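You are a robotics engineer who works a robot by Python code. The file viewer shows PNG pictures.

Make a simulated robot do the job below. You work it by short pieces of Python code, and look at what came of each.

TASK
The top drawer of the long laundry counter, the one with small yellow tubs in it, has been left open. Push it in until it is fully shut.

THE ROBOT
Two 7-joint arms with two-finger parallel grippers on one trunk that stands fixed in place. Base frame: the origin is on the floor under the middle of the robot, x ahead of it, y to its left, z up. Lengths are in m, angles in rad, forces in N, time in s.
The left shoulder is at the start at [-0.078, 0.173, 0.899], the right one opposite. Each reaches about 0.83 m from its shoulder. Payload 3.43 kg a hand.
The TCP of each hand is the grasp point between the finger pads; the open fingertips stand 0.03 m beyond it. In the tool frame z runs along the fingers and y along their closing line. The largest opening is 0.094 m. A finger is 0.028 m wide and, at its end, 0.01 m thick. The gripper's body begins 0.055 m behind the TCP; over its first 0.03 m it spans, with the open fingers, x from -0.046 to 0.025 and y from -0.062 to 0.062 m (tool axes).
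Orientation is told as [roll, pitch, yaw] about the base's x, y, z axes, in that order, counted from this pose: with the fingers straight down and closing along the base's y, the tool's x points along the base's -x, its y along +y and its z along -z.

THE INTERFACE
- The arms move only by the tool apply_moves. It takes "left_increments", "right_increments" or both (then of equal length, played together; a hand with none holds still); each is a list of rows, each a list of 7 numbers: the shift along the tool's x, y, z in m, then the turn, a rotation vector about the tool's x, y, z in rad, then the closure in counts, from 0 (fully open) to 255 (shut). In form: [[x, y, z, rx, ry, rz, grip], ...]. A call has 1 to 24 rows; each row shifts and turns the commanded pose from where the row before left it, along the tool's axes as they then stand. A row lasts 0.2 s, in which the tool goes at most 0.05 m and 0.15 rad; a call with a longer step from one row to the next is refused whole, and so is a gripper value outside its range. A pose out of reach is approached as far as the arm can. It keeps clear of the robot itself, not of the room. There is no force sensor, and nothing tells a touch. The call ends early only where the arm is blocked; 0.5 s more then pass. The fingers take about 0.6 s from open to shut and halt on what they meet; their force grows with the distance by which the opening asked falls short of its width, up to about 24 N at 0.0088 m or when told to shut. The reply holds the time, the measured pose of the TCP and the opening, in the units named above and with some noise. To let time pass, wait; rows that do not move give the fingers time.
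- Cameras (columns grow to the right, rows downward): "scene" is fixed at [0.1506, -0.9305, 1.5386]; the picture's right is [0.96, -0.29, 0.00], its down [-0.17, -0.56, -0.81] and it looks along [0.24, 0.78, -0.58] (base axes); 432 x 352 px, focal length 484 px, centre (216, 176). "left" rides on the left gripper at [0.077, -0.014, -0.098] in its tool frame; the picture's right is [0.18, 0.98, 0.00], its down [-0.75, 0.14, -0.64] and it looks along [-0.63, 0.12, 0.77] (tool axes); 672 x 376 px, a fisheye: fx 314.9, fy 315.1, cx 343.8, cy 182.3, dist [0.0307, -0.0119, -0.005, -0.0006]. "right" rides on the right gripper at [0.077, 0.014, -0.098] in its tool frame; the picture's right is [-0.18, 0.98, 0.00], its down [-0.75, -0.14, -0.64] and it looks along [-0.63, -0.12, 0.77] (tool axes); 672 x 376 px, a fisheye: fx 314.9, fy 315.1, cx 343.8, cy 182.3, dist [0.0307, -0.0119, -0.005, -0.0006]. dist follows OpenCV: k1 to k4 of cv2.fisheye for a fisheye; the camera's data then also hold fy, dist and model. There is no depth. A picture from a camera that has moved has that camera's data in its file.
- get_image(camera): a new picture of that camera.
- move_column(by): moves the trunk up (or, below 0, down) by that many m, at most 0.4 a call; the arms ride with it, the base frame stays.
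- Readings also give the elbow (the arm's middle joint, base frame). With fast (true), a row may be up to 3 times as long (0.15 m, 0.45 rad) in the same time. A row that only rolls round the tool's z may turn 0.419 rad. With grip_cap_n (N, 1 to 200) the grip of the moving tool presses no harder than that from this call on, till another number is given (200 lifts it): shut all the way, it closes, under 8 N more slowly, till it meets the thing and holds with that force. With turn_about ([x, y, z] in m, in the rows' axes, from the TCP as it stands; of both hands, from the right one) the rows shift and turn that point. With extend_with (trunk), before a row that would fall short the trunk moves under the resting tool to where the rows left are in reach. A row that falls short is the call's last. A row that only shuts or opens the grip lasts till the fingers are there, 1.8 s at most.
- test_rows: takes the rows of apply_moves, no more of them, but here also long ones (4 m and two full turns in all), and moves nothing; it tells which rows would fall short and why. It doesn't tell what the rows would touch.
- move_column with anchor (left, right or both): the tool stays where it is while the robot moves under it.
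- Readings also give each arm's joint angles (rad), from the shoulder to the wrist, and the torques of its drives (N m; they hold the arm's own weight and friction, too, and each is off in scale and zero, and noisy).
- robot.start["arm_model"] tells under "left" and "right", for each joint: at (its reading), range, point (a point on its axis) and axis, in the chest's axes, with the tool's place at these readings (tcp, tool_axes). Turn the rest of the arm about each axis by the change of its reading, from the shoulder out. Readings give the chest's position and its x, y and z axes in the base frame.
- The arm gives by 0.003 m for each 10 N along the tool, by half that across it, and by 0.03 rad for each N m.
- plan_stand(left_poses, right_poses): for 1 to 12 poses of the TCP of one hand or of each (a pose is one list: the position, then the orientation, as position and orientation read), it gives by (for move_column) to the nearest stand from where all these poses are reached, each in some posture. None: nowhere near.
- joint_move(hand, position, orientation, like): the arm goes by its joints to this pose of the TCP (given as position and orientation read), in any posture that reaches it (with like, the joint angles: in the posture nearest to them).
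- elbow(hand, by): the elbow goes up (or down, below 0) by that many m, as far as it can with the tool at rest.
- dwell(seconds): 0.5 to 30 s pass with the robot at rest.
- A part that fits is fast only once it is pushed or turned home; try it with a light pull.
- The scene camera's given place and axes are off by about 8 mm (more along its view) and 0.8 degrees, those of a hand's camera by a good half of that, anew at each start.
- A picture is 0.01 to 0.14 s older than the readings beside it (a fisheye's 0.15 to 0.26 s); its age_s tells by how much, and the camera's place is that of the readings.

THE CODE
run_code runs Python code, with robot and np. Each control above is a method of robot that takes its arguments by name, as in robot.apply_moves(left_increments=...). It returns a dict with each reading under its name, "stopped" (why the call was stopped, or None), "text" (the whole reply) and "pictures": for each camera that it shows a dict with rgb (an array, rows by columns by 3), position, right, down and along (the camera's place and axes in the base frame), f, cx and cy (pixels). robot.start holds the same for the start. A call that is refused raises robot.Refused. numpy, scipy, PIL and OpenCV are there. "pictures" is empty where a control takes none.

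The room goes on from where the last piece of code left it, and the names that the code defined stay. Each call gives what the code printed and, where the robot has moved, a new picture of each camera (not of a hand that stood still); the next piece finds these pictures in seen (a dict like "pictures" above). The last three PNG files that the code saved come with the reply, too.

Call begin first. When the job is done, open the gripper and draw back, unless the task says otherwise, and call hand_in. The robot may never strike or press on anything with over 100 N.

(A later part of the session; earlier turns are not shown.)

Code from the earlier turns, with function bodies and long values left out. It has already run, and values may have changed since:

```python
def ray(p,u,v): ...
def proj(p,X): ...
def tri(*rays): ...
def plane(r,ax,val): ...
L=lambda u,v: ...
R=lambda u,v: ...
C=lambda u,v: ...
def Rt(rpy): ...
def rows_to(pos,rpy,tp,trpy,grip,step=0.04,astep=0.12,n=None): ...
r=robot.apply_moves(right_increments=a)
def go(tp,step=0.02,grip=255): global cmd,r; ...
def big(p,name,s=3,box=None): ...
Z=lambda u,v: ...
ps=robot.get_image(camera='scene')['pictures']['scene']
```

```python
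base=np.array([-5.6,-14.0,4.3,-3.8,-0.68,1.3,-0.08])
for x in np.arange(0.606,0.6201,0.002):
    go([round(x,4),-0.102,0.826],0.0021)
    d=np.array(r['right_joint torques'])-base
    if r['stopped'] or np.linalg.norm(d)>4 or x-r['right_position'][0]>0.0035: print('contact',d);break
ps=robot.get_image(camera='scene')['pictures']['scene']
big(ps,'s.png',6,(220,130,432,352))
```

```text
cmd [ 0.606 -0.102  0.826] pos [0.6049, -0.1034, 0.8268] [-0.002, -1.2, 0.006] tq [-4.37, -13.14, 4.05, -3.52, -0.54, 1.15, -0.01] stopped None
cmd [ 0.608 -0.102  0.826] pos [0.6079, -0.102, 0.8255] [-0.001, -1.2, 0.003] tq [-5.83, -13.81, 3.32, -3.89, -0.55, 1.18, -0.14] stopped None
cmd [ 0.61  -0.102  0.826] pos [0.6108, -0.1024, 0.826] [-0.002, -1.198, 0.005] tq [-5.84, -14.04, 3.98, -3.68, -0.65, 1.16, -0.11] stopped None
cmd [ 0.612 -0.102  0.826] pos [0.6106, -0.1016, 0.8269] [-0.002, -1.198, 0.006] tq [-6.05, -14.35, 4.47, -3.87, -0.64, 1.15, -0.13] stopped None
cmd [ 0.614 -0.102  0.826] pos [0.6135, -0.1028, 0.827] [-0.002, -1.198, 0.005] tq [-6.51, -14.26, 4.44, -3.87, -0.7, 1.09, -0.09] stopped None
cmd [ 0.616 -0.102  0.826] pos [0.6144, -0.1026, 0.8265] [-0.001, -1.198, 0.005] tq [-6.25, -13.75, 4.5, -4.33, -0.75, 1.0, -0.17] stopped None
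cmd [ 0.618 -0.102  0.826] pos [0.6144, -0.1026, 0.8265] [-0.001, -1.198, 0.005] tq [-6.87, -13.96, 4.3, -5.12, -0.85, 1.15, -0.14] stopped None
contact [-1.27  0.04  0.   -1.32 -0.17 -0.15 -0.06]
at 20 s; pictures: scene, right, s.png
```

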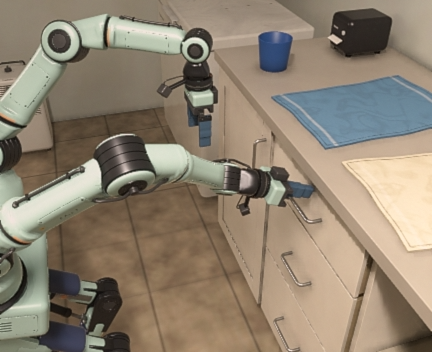

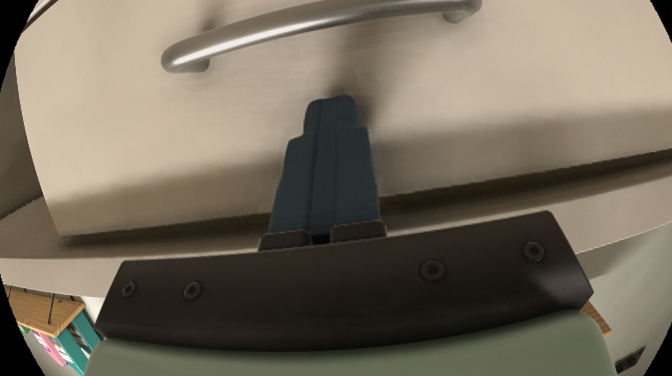

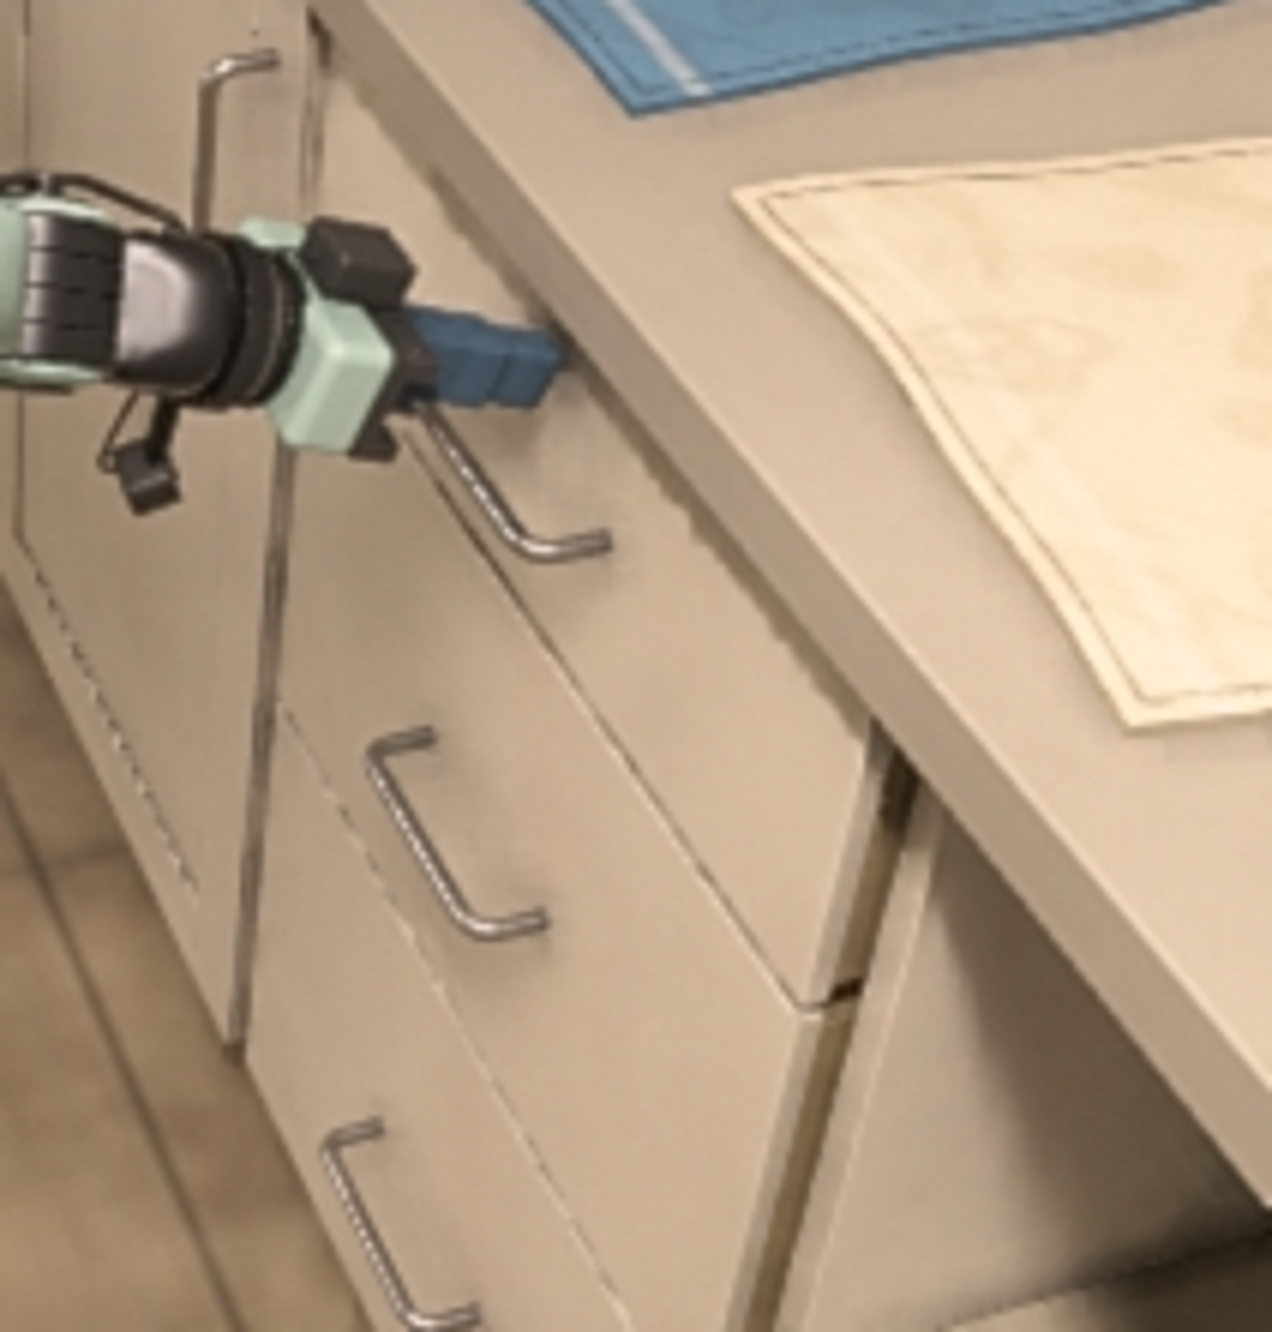

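```python
go([0.620,-0.102,0.826],0.0021)
go([0.58,-0.102,0.826],0.008)
go([0.45,-0.13,0.85],0.02)
r=robot.apply_moves(right_increments=[[0,0,0,0,0,0,0]])
r=robot.dwell(seconds=2)
print(r['text'])
ps=robot.get_image(camera='scene')['pictures']['scene']
big(ps,'s.png',6,(220,130,432,352))
big(robot.get_image(camera='left')['pictures']['left'],'l.png',2)
big(robot.get_image(camera='right')['pictures']['right'],'r.png',2)
```

```text
cmd [ 0.62  -0.102  0.826] pos [0.6144, -0.1026, 0.8265] [0.001, -1.198, 0.001] tq [-7.0, -14.11, 4.59, -5.61, -1.09, 1.39, -0.11] stopped None
cmd [ 0.58  -0.102  0.826] pos [0.5806, -0.1027, 0.8269] [-0.001, -1.2, 0.006] tq [-5.15, -13.42, 4.99, -2.87, -0.61, 1.25, -0.09] stopped None
cmd [ 0.45 -0.13  0.85] pos [0.4503, -0.1309, 0.8506] [-0.001, -1.202, 0.006] tq [-3.57, -10.04, 3.93, -2.03, -0.47, 1.27, -0.1] stopped None
t: 26.7
left_position: [0.419, 0.0953, 0.9315]
left_orientation: [-0.001, 0.0, -0.001]
left_finger_gap: 0.0942
left_joint angles: [-0.41, 0.482, -0.021, 1.168, -0.387, 1.45, 0.398]
left_joint torques: [-5.0, -14.83, 2.75, -6.25, 0.07, -0.11, -0.01]
left_elbow: [0.1375, 0.1983, 1.1406]
right_position: [0.4504, -0.1309, 0.8502]
right_orientation: [-0.001, -1.202, 0.006]
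right_finger_gap: 0.094
right_joint angles: [0.024, 0.332, 0.269, 2.217, -2.742, 0.857, 2.475]
right_joint torques: [-3.17, -10.0, 3.44, -2.51, -0.58, 1.4, -0.07]
right_elbow: [0.1094, -0.2688, 1.1462]
trunk travel left (down, up): [-0.175, 0.16]
chest position: [-0.1088, -0.0011, 0.9043]
chest axes: [[0.9816, 0.0, -0.1909], [0.0, 1.0, 0.0], [0.1909, 0.0, 0.9816]]
at 27 s; pictures: scene, right, s.png, l.png, r.png
```

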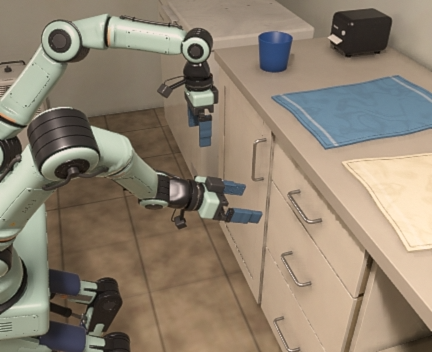

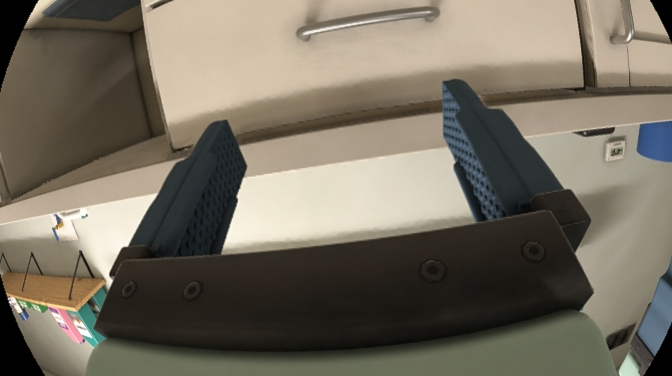

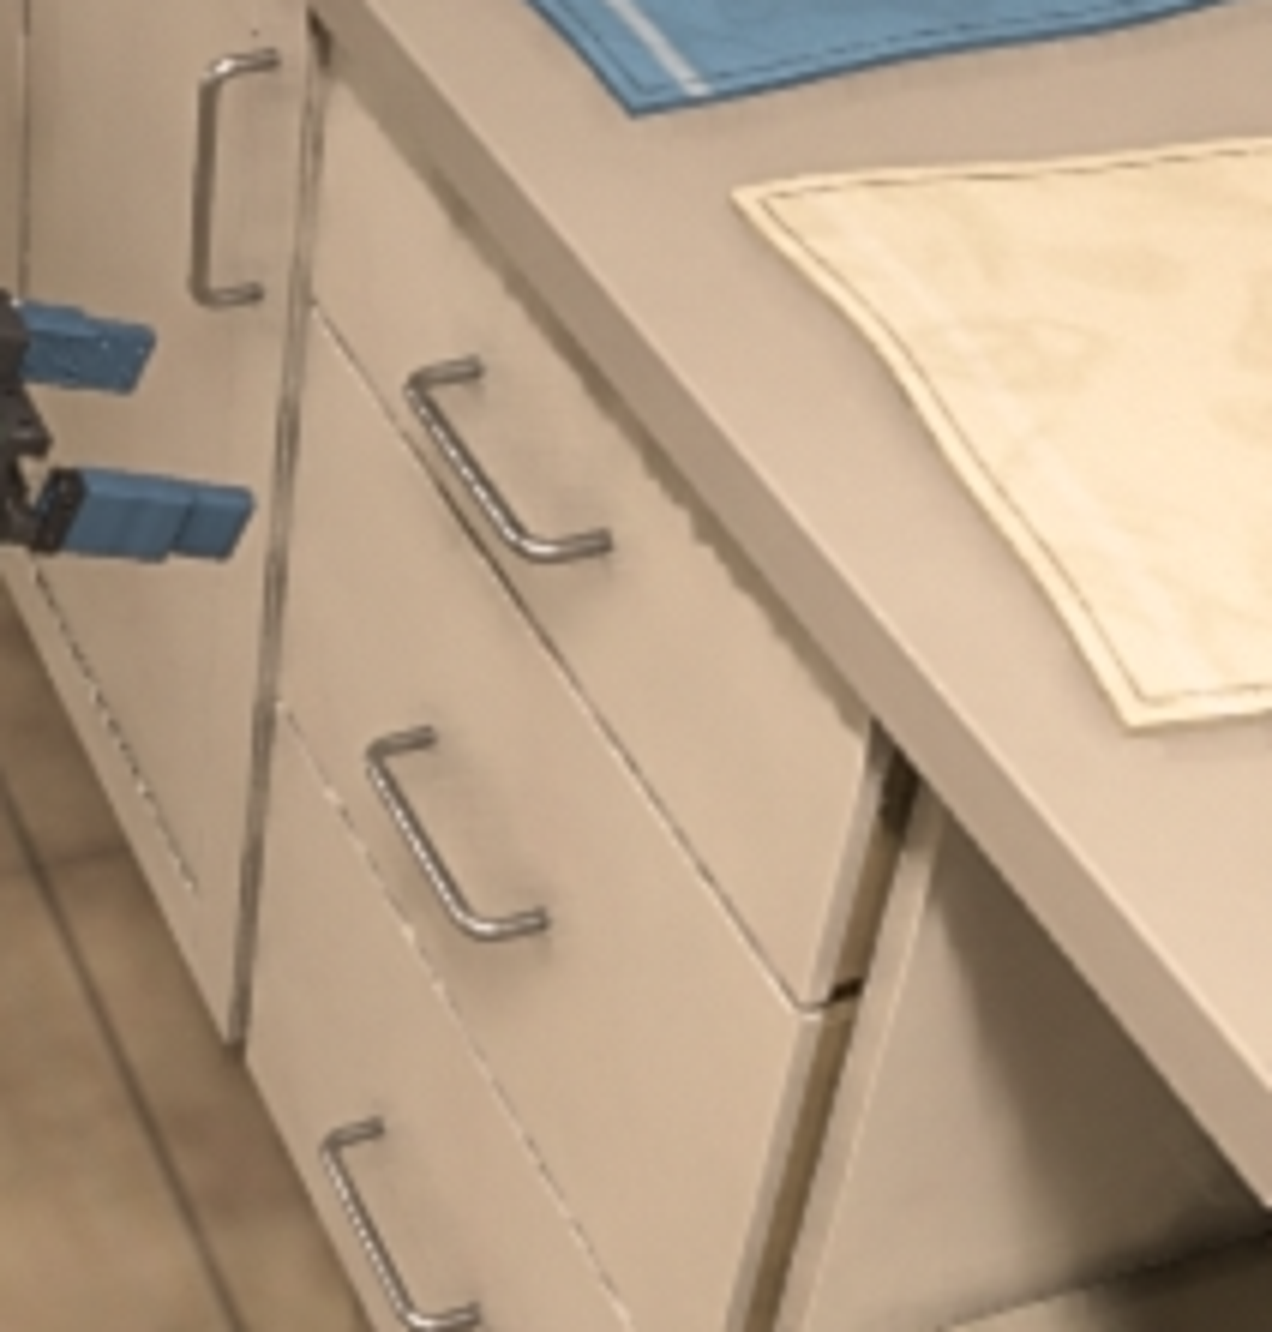

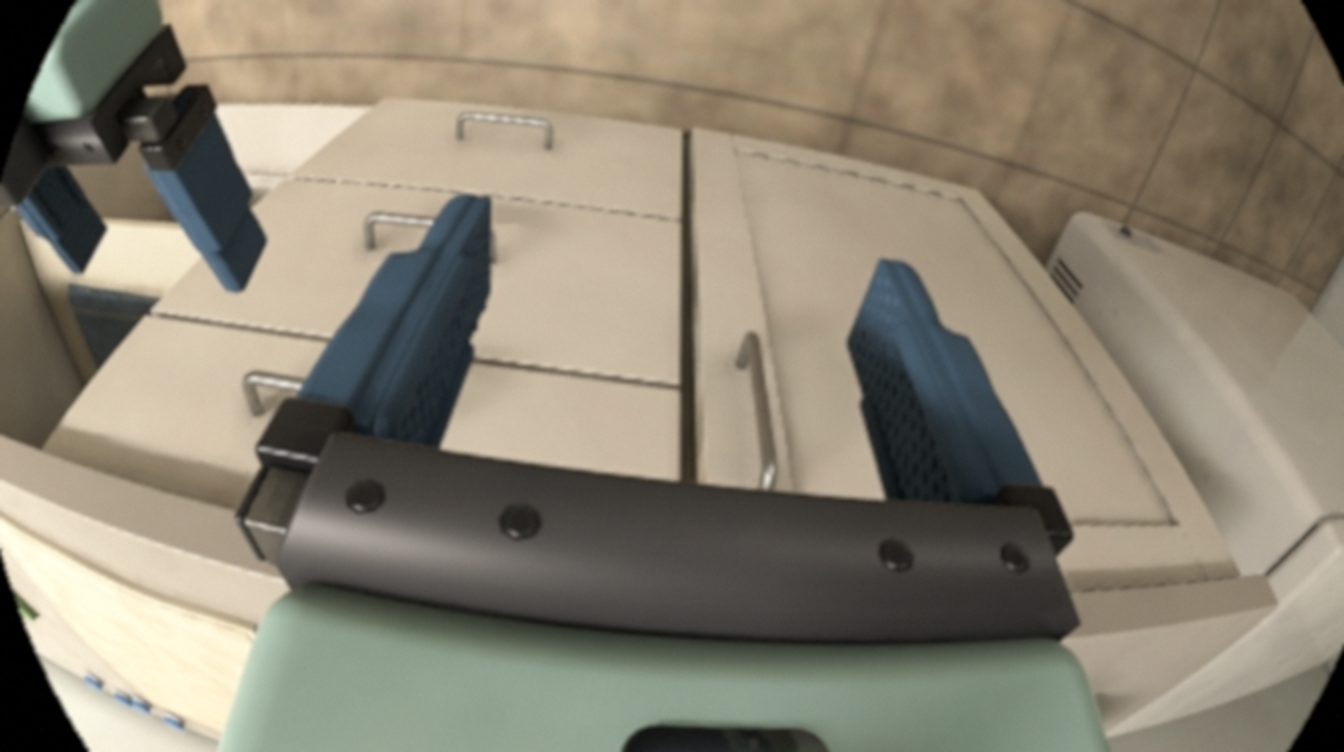

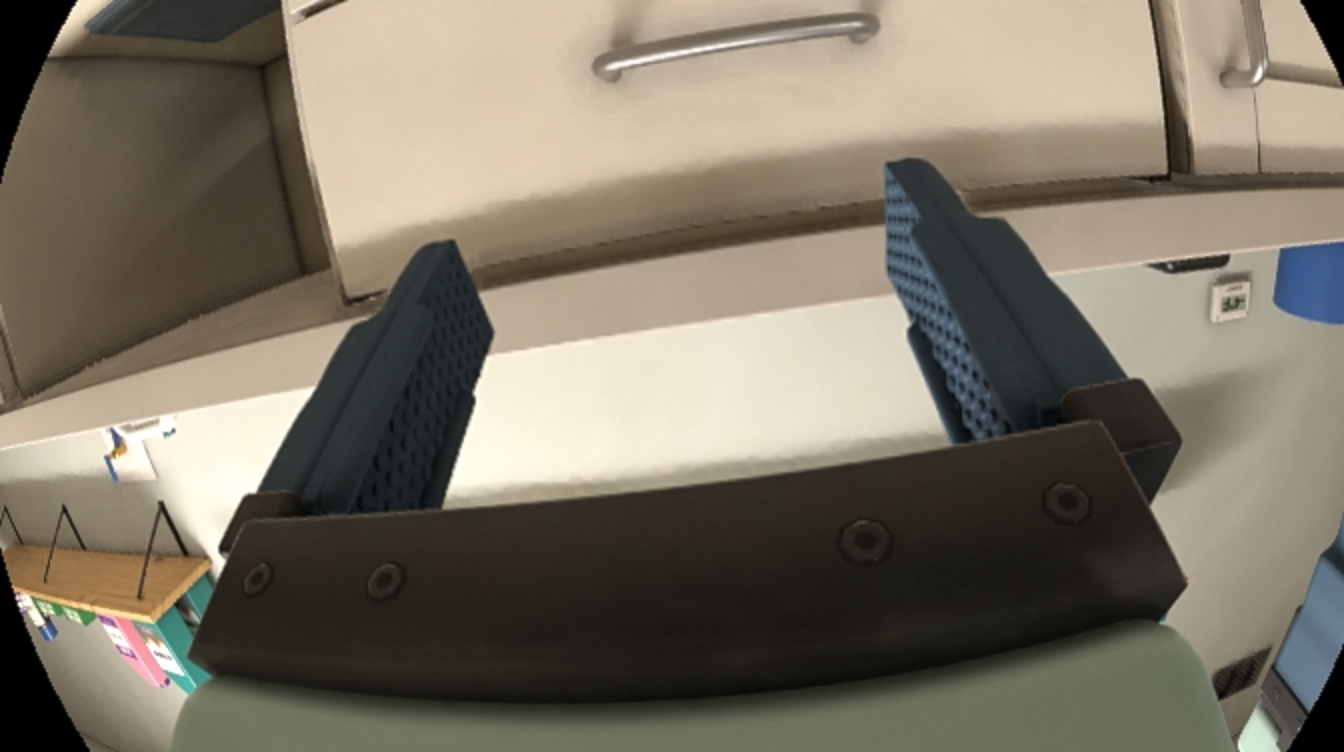

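Request:
hand_in()

```text
Handed in.
```

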